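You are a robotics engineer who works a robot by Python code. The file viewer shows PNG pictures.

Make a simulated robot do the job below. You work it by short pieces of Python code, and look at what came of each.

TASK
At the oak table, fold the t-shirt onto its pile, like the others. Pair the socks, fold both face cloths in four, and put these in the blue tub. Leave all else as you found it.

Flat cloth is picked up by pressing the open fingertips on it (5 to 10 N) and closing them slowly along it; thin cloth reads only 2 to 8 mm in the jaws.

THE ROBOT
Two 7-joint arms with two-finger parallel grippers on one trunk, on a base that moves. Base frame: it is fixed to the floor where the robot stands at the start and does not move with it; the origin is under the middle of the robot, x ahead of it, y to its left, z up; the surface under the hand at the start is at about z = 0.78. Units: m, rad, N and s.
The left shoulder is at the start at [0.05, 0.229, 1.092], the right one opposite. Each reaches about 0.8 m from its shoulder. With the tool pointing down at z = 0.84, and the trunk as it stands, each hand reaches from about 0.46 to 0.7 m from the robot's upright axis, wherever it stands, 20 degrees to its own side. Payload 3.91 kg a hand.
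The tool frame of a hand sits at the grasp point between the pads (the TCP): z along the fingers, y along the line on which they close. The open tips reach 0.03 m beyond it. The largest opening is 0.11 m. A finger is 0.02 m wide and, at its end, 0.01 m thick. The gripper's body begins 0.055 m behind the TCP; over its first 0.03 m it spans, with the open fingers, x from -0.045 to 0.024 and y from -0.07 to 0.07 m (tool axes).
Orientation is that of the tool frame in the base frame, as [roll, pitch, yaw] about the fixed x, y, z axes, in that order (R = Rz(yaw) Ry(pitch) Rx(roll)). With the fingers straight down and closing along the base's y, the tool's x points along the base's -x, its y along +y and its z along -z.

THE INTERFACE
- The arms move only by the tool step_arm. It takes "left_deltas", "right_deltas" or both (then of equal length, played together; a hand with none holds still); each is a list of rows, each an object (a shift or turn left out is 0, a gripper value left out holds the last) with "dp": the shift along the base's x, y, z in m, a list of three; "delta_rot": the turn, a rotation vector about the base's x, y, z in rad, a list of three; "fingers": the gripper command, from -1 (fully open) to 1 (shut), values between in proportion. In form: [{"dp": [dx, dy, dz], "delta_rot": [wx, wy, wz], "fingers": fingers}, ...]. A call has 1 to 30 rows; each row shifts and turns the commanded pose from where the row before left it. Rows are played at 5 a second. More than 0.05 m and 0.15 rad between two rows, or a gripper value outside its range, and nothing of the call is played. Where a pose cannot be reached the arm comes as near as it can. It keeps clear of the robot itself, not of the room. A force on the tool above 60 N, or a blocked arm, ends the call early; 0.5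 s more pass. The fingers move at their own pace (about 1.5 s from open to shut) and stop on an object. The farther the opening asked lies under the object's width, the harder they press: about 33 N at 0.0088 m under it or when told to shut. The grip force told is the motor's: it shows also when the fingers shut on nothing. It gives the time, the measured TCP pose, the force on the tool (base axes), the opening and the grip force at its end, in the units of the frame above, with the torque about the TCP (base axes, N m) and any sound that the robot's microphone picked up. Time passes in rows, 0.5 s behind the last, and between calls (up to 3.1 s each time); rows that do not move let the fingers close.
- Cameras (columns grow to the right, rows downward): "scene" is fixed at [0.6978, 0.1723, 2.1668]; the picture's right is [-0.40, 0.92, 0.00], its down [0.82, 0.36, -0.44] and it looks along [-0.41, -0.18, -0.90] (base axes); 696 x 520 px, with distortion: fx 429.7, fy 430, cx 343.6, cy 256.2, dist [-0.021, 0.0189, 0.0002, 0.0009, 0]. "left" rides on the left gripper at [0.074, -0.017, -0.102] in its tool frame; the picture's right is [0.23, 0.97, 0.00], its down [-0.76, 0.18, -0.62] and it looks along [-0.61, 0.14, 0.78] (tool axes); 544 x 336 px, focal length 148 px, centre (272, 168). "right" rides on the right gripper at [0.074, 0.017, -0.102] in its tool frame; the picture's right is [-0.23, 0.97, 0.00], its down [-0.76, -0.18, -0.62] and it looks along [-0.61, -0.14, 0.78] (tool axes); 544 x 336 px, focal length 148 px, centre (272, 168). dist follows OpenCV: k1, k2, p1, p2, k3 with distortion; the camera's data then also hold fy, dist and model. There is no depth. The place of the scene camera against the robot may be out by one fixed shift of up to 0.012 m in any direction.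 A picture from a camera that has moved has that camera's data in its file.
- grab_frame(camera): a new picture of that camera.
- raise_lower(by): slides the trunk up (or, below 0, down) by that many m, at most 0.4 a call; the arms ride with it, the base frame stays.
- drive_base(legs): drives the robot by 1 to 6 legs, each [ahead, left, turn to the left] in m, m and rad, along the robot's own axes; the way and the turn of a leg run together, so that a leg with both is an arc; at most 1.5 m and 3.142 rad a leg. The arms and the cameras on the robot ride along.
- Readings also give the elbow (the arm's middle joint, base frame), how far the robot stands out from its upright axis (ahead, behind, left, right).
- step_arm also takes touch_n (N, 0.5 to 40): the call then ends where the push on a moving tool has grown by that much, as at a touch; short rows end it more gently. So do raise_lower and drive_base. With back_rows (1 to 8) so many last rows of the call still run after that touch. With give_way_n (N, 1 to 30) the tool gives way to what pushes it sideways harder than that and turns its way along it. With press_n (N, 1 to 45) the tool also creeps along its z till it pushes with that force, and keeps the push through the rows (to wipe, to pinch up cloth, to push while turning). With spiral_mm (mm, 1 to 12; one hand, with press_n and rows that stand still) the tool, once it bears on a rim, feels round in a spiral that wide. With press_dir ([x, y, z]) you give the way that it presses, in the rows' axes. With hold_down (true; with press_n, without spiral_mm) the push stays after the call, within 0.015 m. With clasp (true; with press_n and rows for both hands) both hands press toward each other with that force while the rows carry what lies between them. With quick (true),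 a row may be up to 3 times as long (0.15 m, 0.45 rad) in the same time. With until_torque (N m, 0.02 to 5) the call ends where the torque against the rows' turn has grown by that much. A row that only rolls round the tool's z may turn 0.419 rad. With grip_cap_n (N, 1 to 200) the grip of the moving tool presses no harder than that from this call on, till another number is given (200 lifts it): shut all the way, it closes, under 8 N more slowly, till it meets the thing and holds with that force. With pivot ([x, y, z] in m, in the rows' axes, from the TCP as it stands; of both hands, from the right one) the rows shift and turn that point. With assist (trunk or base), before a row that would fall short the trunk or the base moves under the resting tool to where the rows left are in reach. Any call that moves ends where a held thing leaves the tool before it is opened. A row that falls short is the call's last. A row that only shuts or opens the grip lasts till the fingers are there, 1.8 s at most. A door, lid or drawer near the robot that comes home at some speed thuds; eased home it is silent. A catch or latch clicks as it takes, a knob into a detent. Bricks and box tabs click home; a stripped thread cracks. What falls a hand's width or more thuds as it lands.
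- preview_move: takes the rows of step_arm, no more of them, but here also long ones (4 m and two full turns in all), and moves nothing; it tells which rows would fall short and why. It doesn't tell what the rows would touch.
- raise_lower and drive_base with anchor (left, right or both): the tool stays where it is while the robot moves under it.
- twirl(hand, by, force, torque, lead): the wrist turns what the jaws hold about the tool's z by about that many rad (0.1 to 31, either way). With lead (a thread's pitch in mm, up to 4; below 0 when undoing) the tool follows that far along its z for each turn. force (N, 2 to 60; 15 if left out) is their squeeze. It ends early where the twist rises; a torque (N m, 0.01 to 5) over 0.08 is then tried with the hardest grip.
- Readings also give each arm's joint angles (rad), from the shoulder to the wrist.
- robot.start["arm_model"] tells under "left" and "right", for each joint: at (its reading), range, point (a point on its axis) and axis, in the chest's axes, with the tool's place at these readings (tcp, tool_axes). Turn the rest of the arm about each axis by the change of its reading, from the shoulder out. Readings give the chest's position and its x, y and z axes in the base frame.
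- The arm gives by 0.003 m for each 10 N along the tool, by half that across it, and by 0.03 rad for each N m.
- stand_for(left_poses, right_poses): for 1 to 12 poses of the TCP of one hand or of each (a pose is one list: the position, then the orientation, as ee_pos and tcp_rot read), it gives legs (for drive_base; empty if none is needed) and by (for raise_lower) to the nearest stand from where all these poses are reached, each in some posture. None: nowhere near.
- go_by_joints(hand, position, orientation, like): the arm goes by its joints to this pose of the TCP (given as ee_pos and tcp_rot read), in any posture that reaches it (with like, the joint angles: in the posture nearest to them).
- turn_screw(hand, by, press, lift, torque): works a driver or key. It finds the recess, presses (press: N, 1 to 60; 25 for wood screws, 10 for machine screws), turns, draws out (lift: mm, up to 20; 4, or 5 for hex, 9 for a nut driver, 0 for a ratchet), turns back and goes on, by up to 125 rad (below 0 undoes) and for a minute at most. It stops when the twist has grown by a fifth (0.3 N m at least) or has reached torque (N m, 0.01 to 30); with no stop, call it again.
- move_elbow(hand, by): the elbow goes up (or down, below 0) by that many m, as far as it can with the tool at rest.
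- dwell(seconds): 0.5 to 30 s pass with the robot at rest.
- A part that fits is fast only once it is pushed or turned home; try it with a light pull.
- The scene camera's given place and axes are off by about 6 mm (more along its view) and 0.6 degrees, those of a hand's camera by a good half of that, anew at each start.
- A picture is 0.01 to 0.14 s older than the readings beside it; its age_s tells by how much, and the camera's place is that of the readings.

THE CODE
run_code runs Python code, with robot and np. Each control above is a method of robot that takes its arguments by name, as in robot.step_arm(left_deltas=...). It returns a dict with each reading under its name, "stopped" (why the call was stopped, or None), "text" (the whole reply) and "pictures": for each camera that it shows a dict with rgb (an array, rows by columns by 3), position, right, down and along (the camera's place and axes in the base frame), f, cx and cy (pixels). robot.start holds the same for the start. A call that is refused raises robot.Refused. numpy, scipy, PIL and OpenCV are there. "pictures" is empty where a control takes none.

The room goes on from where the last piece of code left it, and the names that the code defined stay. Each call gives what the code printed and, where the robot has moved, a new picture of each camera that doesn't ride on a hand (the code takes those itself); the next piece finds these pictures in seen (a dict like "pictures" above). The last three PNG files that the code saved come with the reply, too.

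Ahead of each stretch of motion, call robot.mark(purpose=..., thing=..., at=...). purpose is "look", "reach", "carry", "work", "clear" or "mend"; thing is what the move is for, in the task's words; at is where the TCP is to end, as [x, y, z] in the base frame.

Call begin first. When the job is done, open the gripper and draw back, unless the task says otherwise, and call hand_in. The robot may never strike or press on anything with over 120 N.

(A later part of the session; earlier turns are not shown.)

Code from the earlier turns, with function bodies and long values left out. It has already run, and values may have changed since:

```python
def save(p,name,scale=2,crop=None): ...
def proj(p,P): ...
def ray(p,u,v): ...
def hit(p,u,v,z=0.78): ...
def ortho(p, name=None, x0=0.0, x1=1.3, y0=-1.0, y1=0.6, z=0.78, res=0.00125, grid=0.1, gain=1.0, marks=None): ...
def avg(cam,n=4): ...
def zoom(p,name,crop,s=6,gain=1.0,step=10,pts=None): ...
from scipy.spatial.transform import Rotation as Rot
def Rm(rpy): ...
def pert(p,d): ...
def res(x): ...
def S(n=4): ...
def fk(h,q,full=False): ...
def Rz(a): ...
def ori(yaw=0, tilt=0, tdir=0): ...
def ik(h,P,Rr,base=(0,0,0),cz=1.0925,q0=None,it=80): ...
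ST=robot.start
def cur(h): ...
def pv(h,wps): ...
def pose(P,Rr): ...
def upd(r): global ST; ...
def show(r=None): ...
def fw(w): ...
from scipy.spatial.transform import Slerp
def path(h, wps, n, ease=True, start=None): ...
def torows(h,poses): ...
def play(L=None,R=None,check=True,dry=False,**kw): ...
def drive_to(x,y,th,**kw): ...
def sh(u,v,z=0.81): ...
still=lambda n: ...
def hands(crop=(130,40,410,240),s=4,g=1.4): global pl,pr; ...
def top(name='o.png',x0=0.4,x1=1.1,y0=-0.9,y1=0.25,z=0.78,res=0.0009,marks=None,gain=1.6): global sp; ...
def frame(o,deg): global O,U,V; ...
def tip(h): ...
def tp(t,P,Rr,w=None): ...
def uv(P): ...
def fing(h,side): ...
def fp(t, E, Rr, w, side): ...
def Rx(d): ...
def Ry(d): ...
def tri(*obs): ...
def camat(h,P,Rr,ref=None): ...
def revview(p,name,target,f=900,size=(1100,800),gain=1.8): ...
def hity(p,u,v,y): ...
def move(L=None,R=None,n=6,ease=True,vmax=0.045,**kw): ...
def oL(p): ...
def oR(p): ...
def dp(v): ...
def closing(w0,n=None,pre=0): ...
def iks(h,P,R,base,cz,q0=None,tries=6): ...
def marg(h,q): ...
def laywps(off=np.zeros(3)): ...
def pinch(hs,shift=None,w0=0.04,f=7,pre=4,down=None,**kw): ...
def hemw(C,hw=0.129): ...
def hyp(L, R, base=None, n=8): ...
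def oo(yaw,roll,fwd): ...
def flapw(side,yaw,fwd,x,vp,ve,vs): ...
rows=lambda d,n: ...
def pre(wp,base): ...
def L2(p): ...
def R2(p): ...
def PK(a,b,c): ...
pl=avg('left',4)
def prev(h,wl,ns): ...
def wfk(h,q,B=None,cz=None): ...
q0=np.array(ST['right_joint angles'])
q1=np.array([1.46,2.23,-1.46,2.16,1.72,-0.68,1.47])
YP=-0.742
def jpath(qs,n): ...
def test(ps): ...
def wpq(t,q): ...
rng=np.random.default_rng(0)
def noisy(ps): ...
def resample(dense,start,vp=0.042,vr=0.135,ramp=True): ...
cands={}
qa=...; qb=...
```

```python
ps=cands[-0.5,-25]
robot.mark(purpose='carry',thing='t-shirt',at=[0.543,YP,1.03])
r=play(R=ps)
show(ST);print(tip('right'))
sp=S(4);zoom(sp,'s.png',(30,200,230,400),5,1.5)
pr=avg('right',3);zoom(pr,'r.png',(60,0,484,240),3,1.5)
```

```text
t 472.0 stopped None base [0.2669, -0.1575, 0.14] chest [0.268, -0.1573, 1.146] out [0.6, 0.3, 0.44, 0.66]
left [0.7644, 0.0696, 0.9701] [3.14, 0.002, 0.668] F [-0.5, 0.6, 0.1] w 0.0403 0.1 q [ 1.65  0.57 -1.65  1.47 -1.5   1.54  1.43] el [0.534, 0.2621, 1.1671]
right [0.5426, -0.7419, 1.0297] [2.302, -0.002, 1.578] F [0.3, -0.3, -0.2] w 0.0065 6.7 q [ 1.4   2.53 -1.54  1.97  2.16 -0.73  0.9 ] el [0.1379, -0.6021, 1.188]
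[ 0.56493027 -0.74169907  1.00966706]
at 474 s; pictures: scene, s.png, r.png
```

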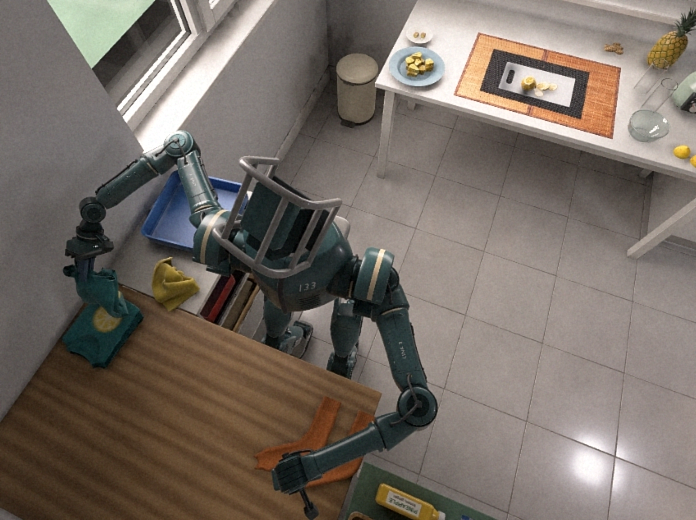

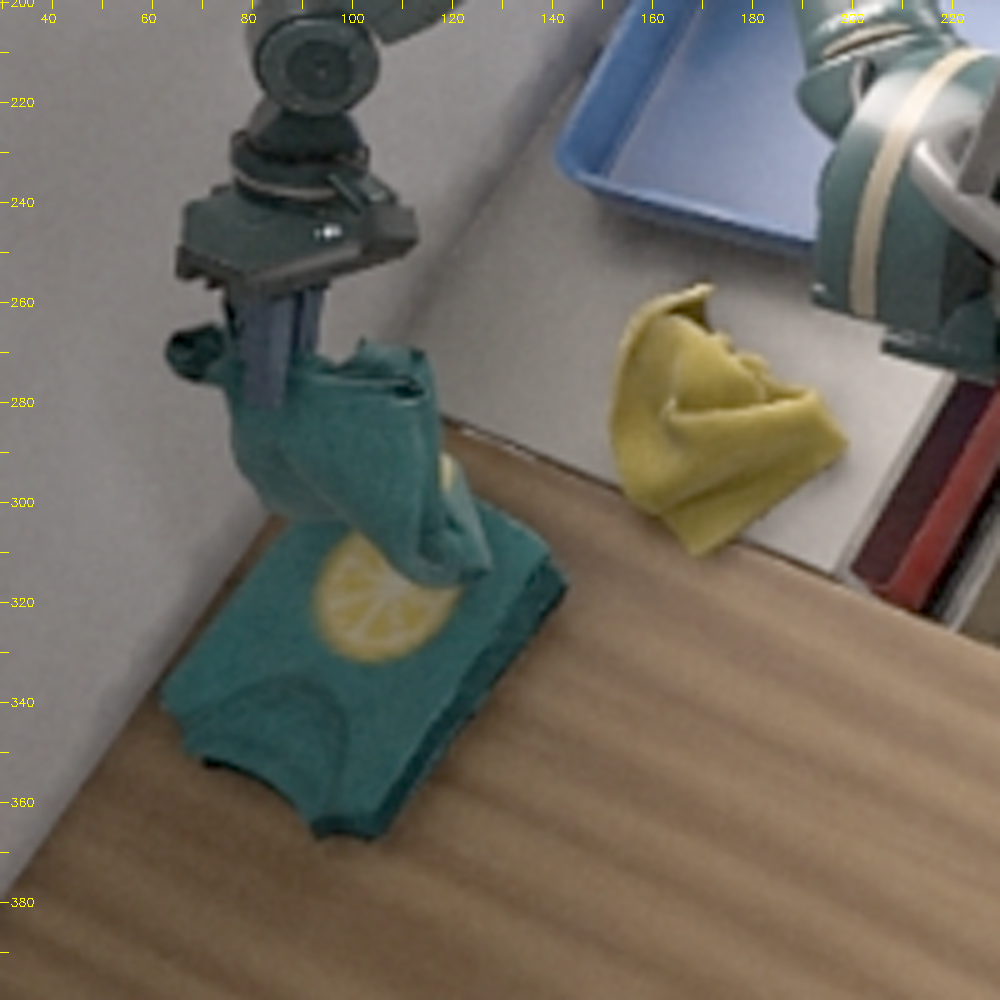

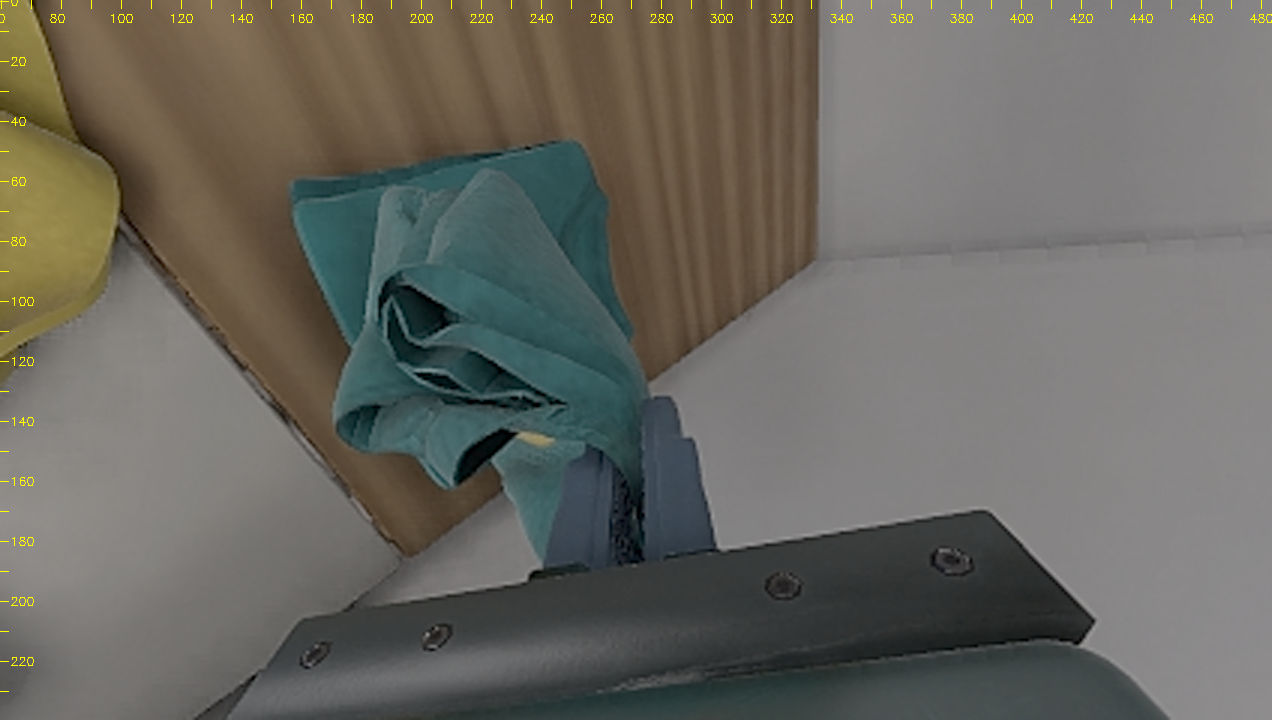

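```python
for a,b in (((190,62),(127,313)),((222,56),(117,317)),((222,56),(113,315)),((188,95),(113,277)),((171,138),(112,270))):
    print(a,b,tri((pr,a),(sp,b)))
for z in (0.83,0.85,0.87): print(z,hit(sp,(90,303),z) if True else '', hit(sp,(85,302),z), hit(sp,(100,305),z))
pl=avg('left',3)
v=revview(pl,'l.png',(0.6,-0.74,0.9),f=1800,size=(800,600))
v2=revview(pr,'r.png',(0.6,-0.72,0.88),f=500,size=(1000,800))
```

```text
(190, 62) (127, 313) (array([ 0.5882, -0.6542,  0.8593]), [0.0009, 0.0009])
(222, 56) (117, 317) (array([ 0.6164, -0.656 ,  0.8936]), [0.0037, 0.0037])
(222, 56) (113, 315) (array([ 0.6139, -0.6598,  0.9045]), [0.0013, 0.0013])
(188, 95) (113, 277) (array([ 0.522 , -0.6803,  0.9873]), [0.0013, 0.0013])
(171, 138) (112, 270) (array([ 0.5003, -0.7056,  0.9744]), [0.0037, 0.0037])
Traceback (most recent call last):
  File "code158", line 3, in <module>
    for z in (0.83,0.85,0.87): print(z,hit(sp,(90,303),z) if True else '', hit(sp,(85,302),z), hit(sp,(100,305),z))
                                       ~~~^^^^^^^^^^^^^^^
  File "code2", line 20, in hit
    d=ray(p,u,v);return p['position']+d*(z-p['position'][2])/d[2]
  File "code2", line 13, in ray
    a=(u-p['cx'])/p['f'];b=(v-p['cy'])/p.get('fy',p['f'])
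       ~^~~~~~~~
TypeError: unsupported operand type(s) for -: 'tuple' and 'float'
at 474 s; pictures: none, as the robot has not moved
```

```python
for z in (0.85,0.87,0.89): print(z,np.round(hit(sp,90,304,z),3), np.round(hit(sp,84,301,z),3), np.round(hit(sp,100,305,z),3))
pl=avg('left',4)
v=revview(pl,'l.png',(0.6,-0.74,0.9),f=1800,size=(800,600))
v2=revview(pr,'r.png',(0.6,-0.72,0.88),f=500,size=(1000,800))
zoom(sp,'s.png',(50,250,150,375),9,1.7)
```

```text
0.85 [ 0.611 -0.79   0.85 ] [ 0.611 -0.815  0.85 ] [ 0.601 -0.757  0.85 ]
0.87 [ 0.613 -0.775  0.87 ] [ 0.613 -0.8    0.87 ] [ 0.602 -0.743  0.87 ]
0.89 [ 0.614 -0.761  0.89 ] [ 0.614 -0.785  0.89 ] [ 0.604 -0.729  0.89 ]
at 474 s; pictures: l.png, r.png, s.png
```

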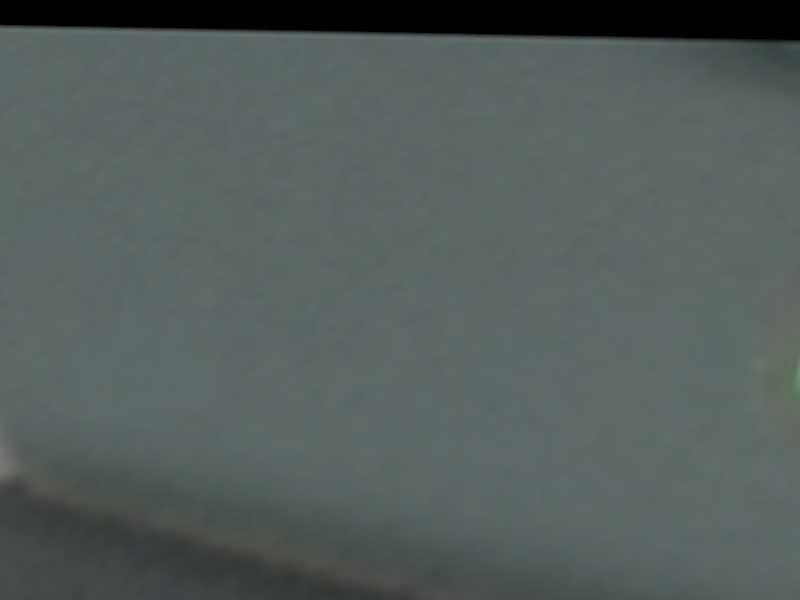

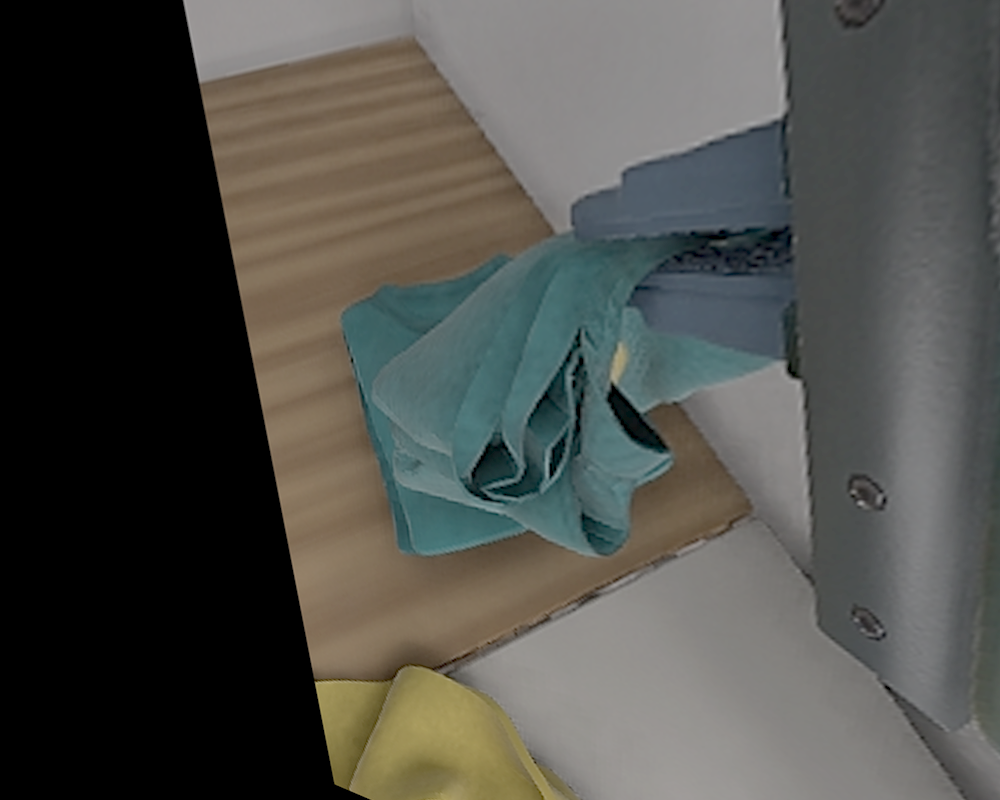

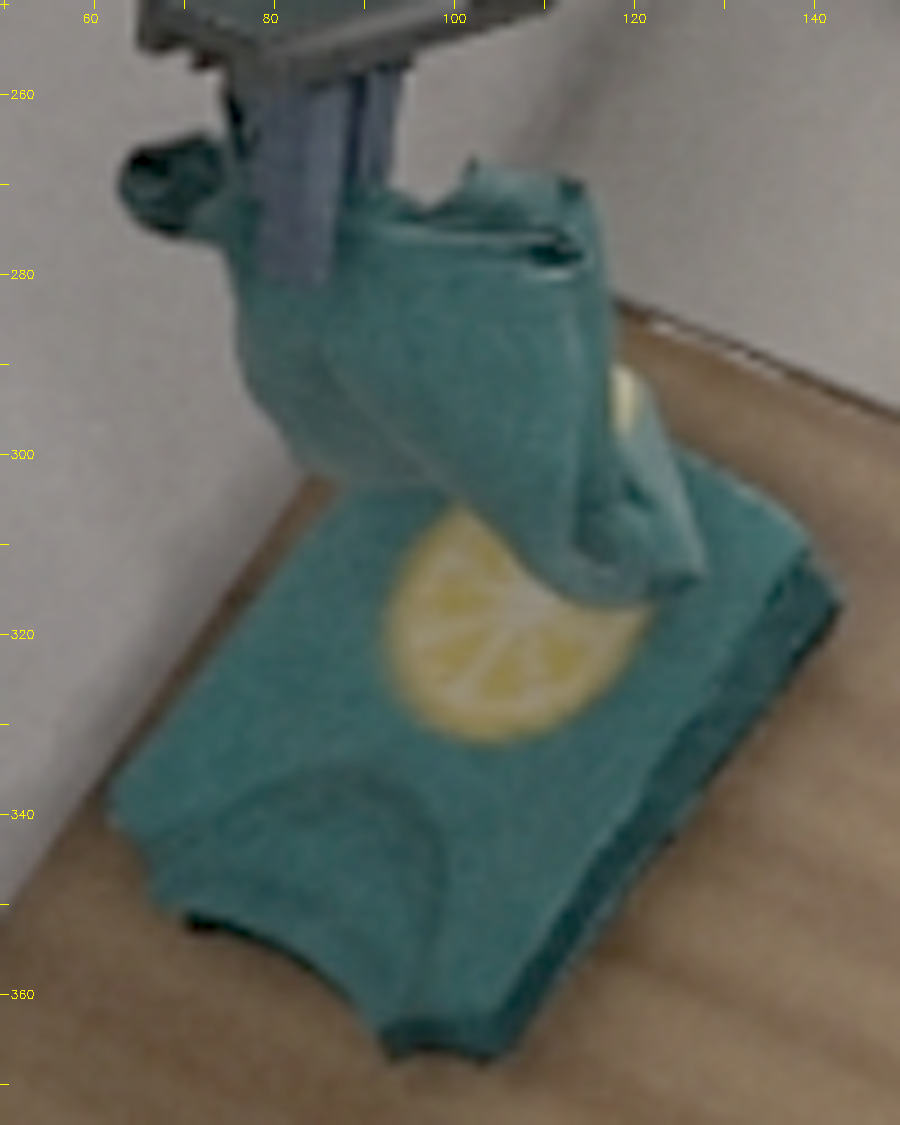

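```python
W=[tp(0.55,(0.524,YP,0.985),ori(-90,43,0)),tp(0.8,(0.527,YP,0.965),ori(-90,43,0)),tp(1,(0.55,YP,0.955),ori(-90,45,0))]
print(prev('right',[W],[10]))
print(prev('right',[[tp(0.55,(0.524,YP,0.985),ori(-90,48,0)),tp(0.8,(0.527,YP,0.965),ori(-90,48,0)),tp(1,(0.55,YP,0.955),ori(-90,48,0))]],[10]))
```

```text
right hand would fall short: row 6, 7, 8, 9, 10 (row 6: joint 2, 6 at its end (1 is at the shoulder); short by 0.004 m and 0.0 rad; another posture of the arm reaches the last pose; with assist the robot looks for a place from which the rows are in reach)
right hand would fall short: row 4, 5, 6, 7, 8, 9 (row 4: joint 2, 6 at its end (1 is at the shoulder); short by 0.007 m and 0.0 rad; another posture of the arm reaches the last pose; with assist the robot looks for a place from which the rows are in reach)
at 474 s; pictures: scene
```

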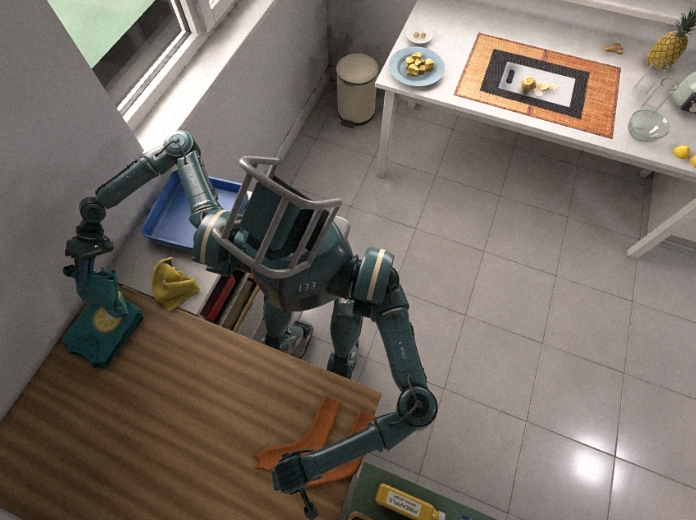

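```python
for x,p in ((0.53,38),(0.53,35),(0.535,38),(0.535,35),(0.54,40),(0.54,35),(0.535,30)):
    W=[tp(0.55,(x,YP,0.985),ori(-90,p,0)),tp(0.8,(x+0.003,YP,0.966),ori(-90,p,0)),tp(1,(x+0.03,YP,0.955),ori(-90,p+4,0))]
    print(x,p,prev('right',[W],[10])[:140])
```

```text
0.53 38 every row is in reach
0.53 35 every row is in reach
0.535 38 every row is in reach
0.535 35 every row is in reach
0.54 40 every row is in reach
0.54 35 every row is in reach
0.535 30 every row is in reach
at 474 s; pictures: scene
```

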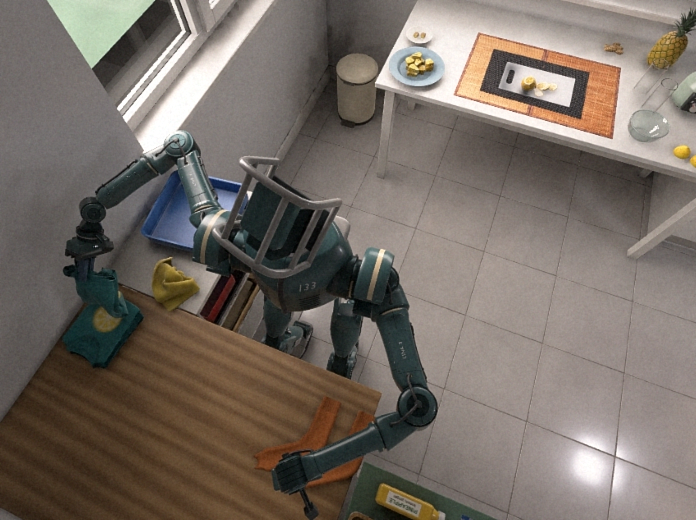

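```python
robot.mark(purpose='carry',thing='t-shirt',at=[0.58,YP,0.96])
W=[tp(0.42,(0.53,YP,0.99),ori(-90,37,0)),tp(0.62,(0.533,YP,0.968),ori(-90,37,0)),tp(0.8,(0.562,YP,0.955),ori(-90,39,0)),tp(1,(0.60,YP,0.937),ori(-90,38,0))]
r=move(R=W,n=13)
show(ST);print(tip('right'))
sp=S(4);zoom(sp,'s.png',(50,250,160,375),9,1.7)
pr=avg('right',3);v2=revview(pr,'r.png',(0.6,-0.72,0.85),f=450,size=(1000,800))
```

```text
t 476.6 stopped None base [0.2669, -0.1576, 0.14] chest [0.2679, -0.1575, 1.1466] out [0.6, 0.3, 0.44, 0.66]
left [0.7644, 0.0694, 0.9701] [3.141, 0.002, 0.668] F [-0.2, 0.6, 0.2] w 0.0403 0.2 q [ 1.65  0.57 -1.65  1.47 -1.5   1.54  1.43] el [0.534, 0.2621, 1.1671]
right [0.5817, -0.7425, 0.9607] [2.473, 0.003, 1.569] F [0.2, -0.2, 0.2] w 0.0065 6.2 q [ 1.47  2.33 -1.67  1.92  1.83 -0.75  1.17] el [0.186, -0.6421, 1.1648]
[ 0.60029631 -0.74260403  0.93715926]
at 478 s; pictures: scene, s.png, r.png
```

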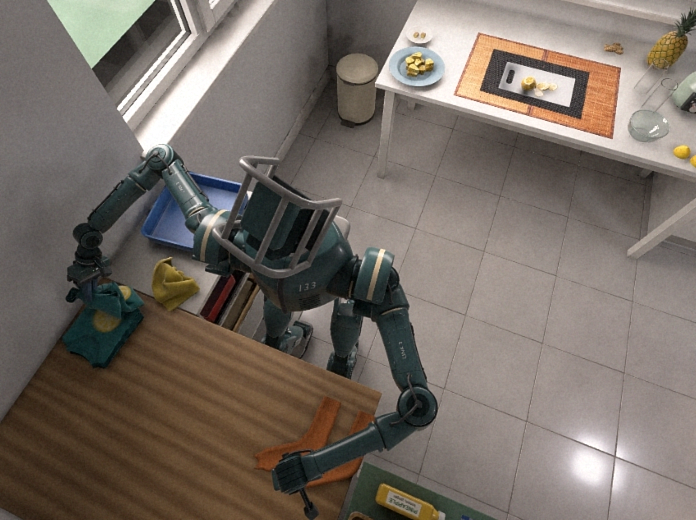

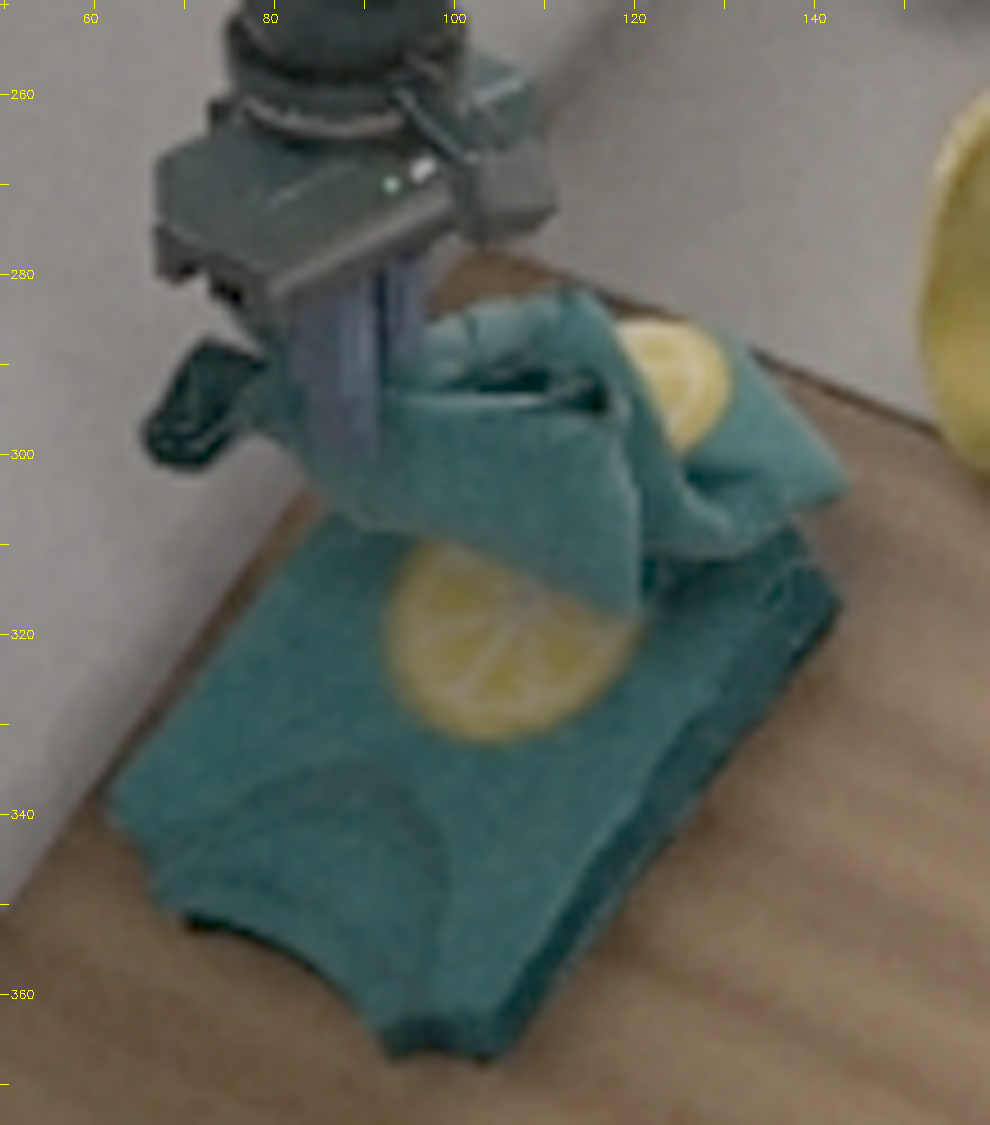

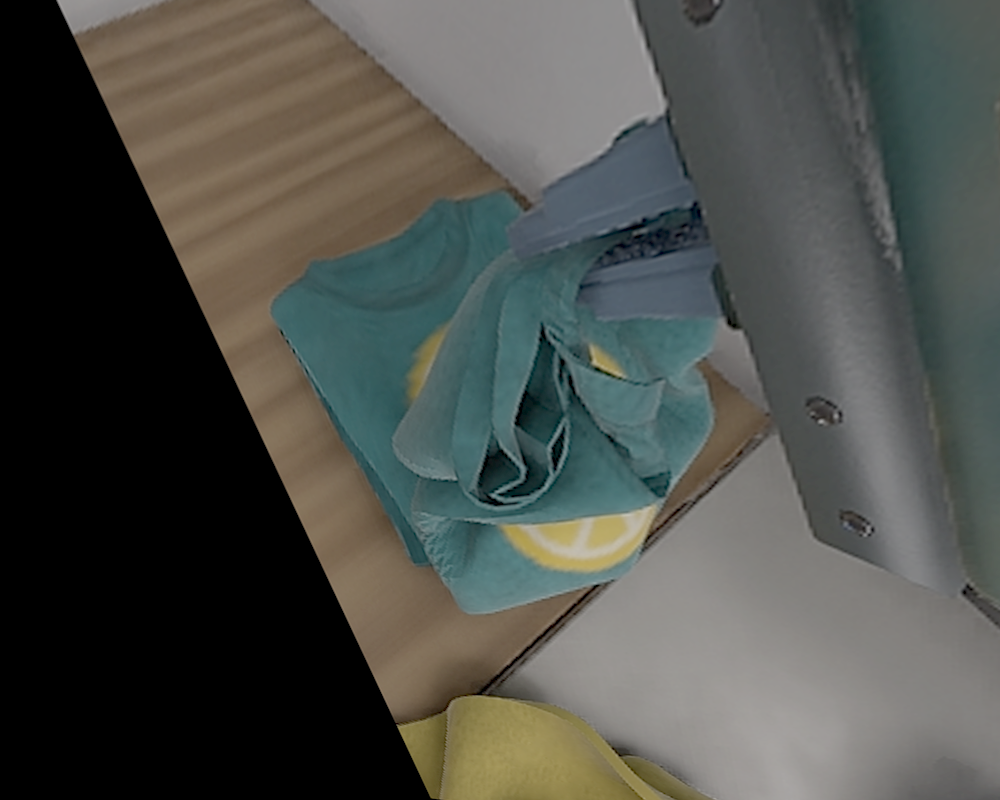

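```python
robot.mark(purpose='carry',thing='t-shirt',at=[0.69,YP,0.89])
W=[tp(0.5,(0.655,YP,0.903),ori(-90,30,0)),tp(1,(0.692,YP,0.862),ori(-90,8,0))]
r=move(R=W,n=8)
show(ST);print(tip('right'))
sp=S(4);zoom(sp,'s.png',(50,260,160,385),9,1.7)
pr=avg('right',3);v2=revview(pr,'r.png',(0.64,-0.72,0.83),f=450,size=(1000,800))
ortho(pr,'o.png',x0=0.45,x1=0.85,y0=-0.88,y1=-0.58,z=0.825,res=0.0004,grid=0.05,gain=1.6)
```

```text
t 480.6 stopped None base [0.2669, -0.1576, 0.14] chest [0.2679, -0.1575, 1.1466] out [0.6, 0.3, 0.44, 0.68]
left [0.7644, 0.0694, 0.9702] [3.141, 0.002, 0.668] F [-0.3, 0.6, 0.2] w 0.0403 0.1 q [ 1.65  0.57 -1.65  1.47 -1.5   1.54  1.43] el [0.534, 0.2621, 1.1671]
right [0.6877, -0.7414, 0.892] [3.011, 0.002, 1.567] F [-0.3, -0.3, 0.3] w 0.0063 6.4 q [ 1.24  1.69 -1.5   1.44  1.66 -1.19  1.45] el [0.376, -0.6871, 1.1532]
[ 0.6916064  -0.74147432  0.86225551]
at 484 s; pictures: scene, s.png, r.png, o.png
```

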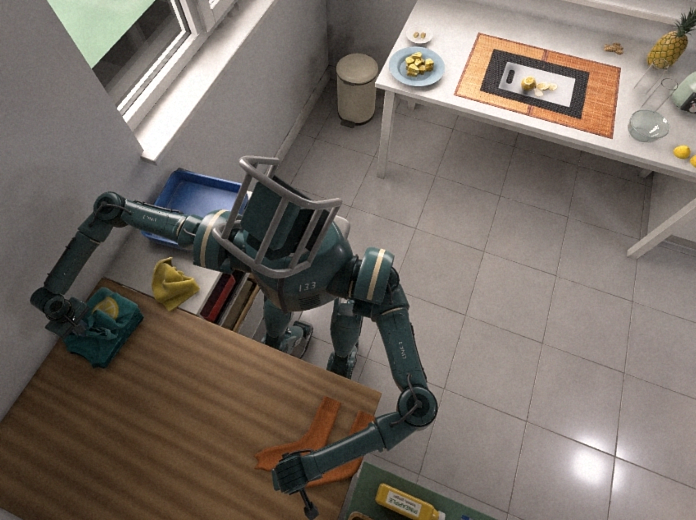

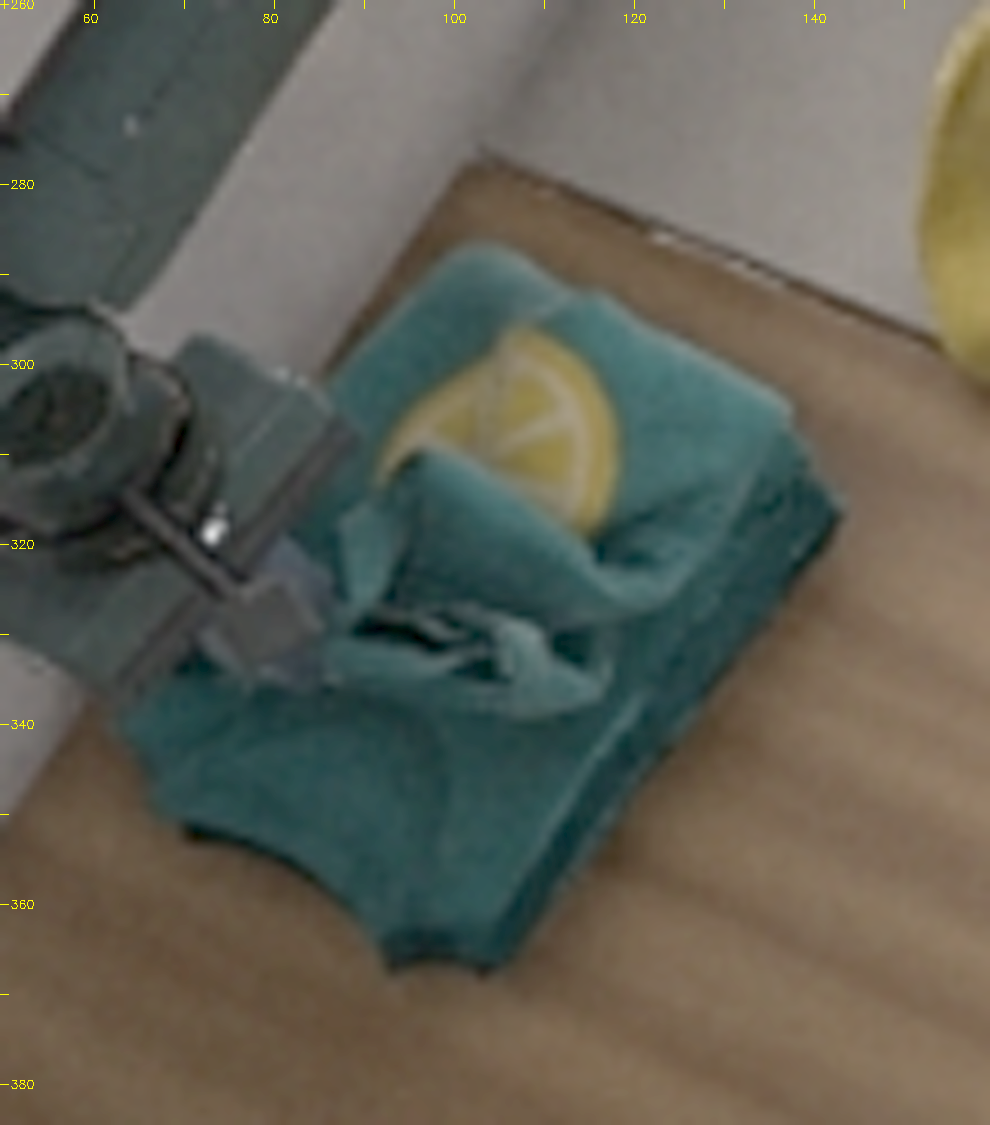

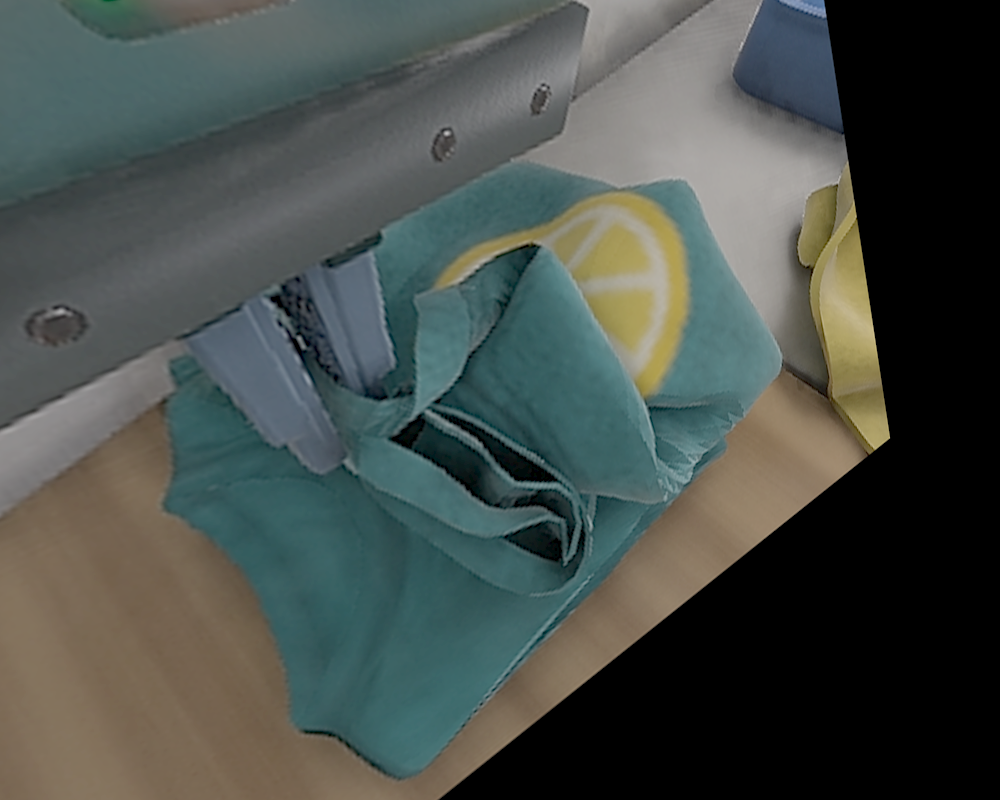

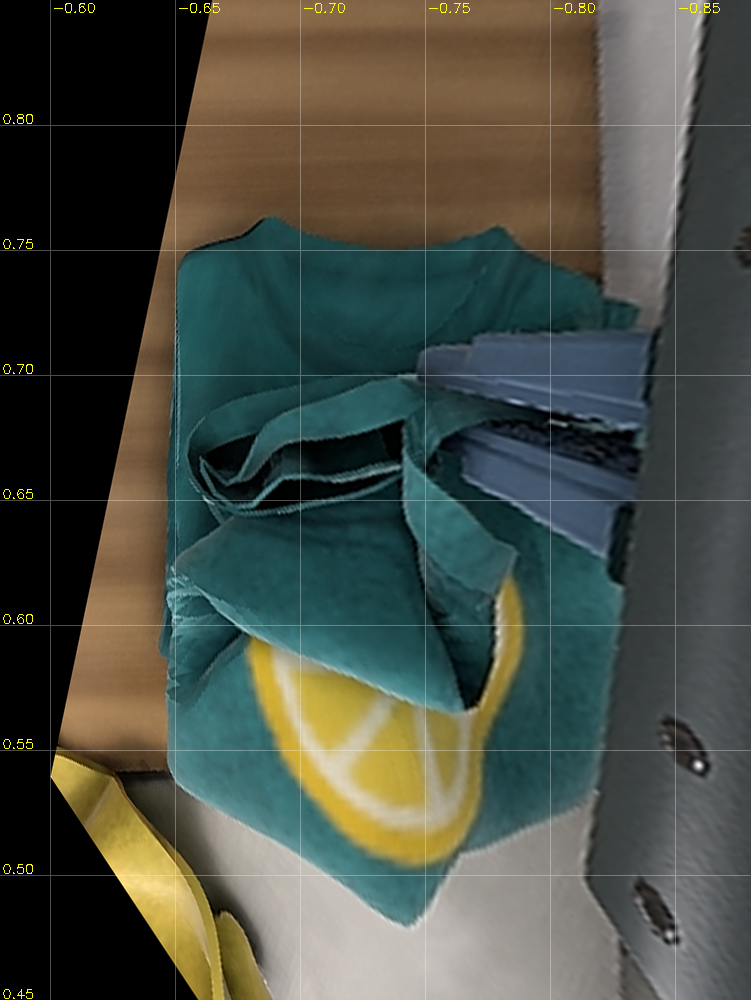

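```python
robot.mark(purpose='carry',thing='t-shirt',at=[0.715,YP,0.865])
W=[tp(0.5,(0.699,YP,0.85),ori(-90,8,180)),tp(1,(0.703,YP,0.838),ori(-90,24,180))]
r=move(R=W,n=6)
show(ST);print(tip('right'))
sp=S(4);zoom(sp,'s.png',(50,260,160,385),9,1.7)
pr=avg('right',3);v2=revview(pr,'r.png',(0.66,-0.72,0.83),f=450,size=(1000,800))
ortho(pr,'o.png',x0=0.45,x1=0.85,y0=-0.88,y1=-0.58,z=0.83,res=0.0004,grid=0.05,gain=1.6)
```

```text
t 485.1 stopped None base [0.2669, -0.1576, 0.14] chest [0.2681, -0.1574, 1.1466] out [0.6, 0.3, 0.44, 0.7]
left [0.7646, 0.0694, 0.97] [3.141, 0.002, 0.668] F [-0.2, 0.6, 0.2] w 0.0403 0.1 q [ 1.65  0.57 -1.65  1.47 -1.5   1.54  1.43] el [0.534, 0.2621, 1.1671]
right [0.7154, -0.7416, 0.8653] [-2.723, -0.005, 1.571] F [-0.2, -0.3, 0.9] w 0.0063 6.2 q [ 1.26  1.16 -1.5   0.72  1.52 -1.74  1.26] el [0.5209, -0.6329, 1.105]
[ 0.70320572 -0.74146543  0.83789049]
at 489 s; pictures: scene, s.png, r.png, o.png
```

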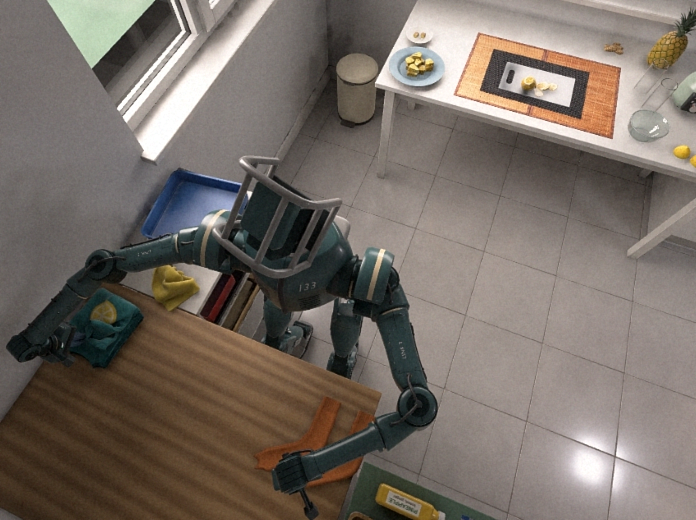

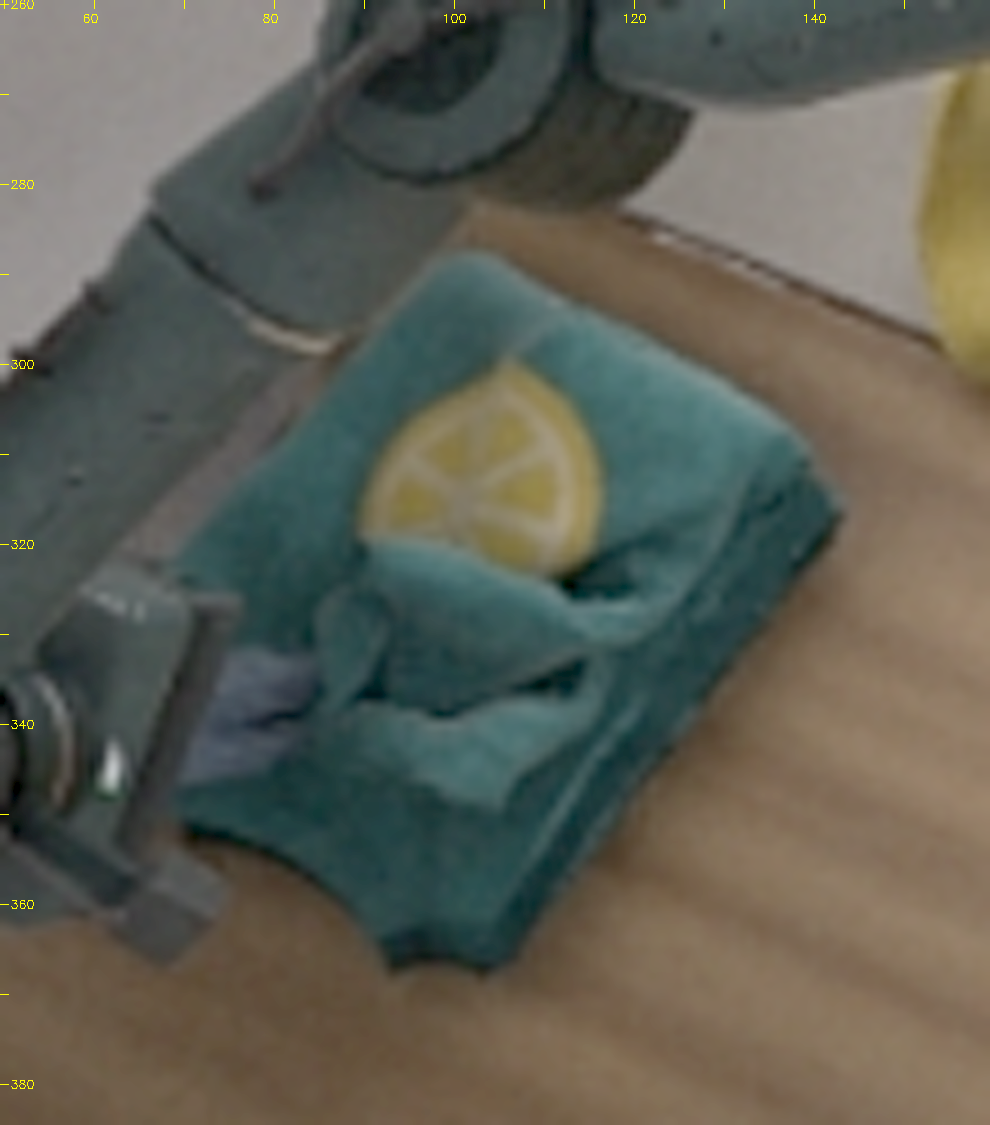

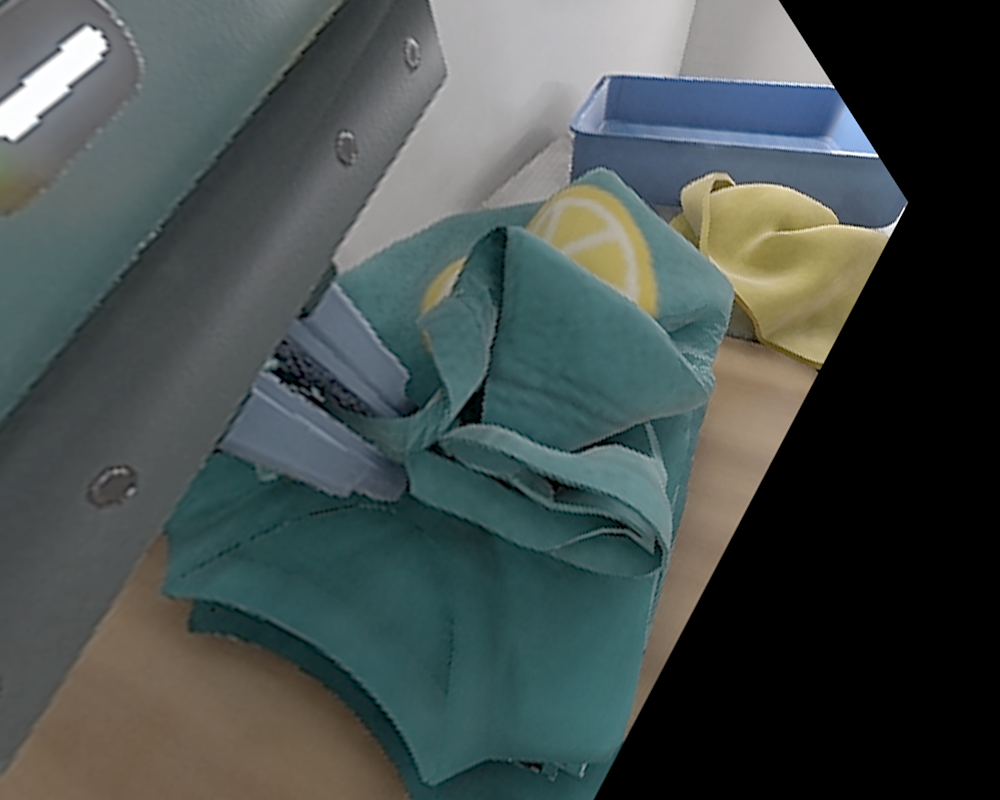

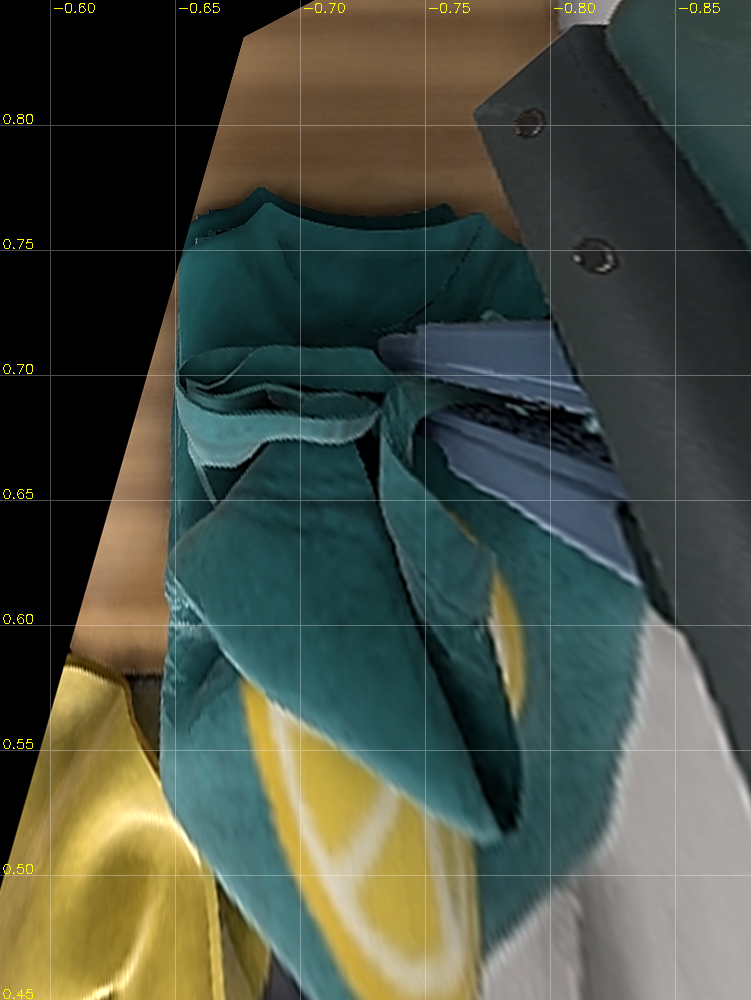

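```python
robot.mark(purpose='clear',thing='t-shirt',at=[0.74,YP,0.87])
print(fing('right',[-1,0,0]))
W=[fp(0.5,(0.701,YP,0.842),ori(-90,14,180),0.045,[-1,0,0]),fp(1,(0.705,YP,0.842),ori(-90,4,180),0.085,[-1,0,0])]
r=move(R=W,n=7)
show(ST);print(fing('right',[-1,0,0]))
sp=S(4);zoom(sp,'s.png',(50,260,160,385),9,1.7)
pr=avg('right',3);v2=revview(pr,'r.png',(0.68,-0.72,0.83),f=450,size=(1000,800))
ortho(pr,'o.png',x0=0.5,x1=0.85,y0=-0.88,y1=-0.58,z=0.83,res=0.0004,grid=0.05,gain=1.6)
```

```text
[ 0.70032769 -0.74147242  0.83917087]
t 490.7 stopped None base [0.2669, -0.1576, 0.14] chest [0.2679, -0.1576, 1.1472] out [0.6, 0.3, 0.44, 0.69]
left [0.7645, 0.0694, 0.9701] [3.141, 0.002, 0.668] F [-0.3, 0.6, 0.3] w 0.0403 0.1 q [ 1.65  0.57 -1.65  1.47 -1.5   1.54  1.43] el [0.534, 0.2621, 1.1671]
right [0.7499, -0.7421, 0.8692] [-3.075, 0.005, 1.567] F [0.2, -0.1, 0.2] w 0.0852 0.0 q [ 1.26  1.32 -1.47  0.97  1.6  -1.43  1.36] el [0.48, -0.6579, 1.1199]
[ 0.70539792 -0.74206655  0.84210158]
at 493 s; pictures: scene, s.png, r.png, o.png
```

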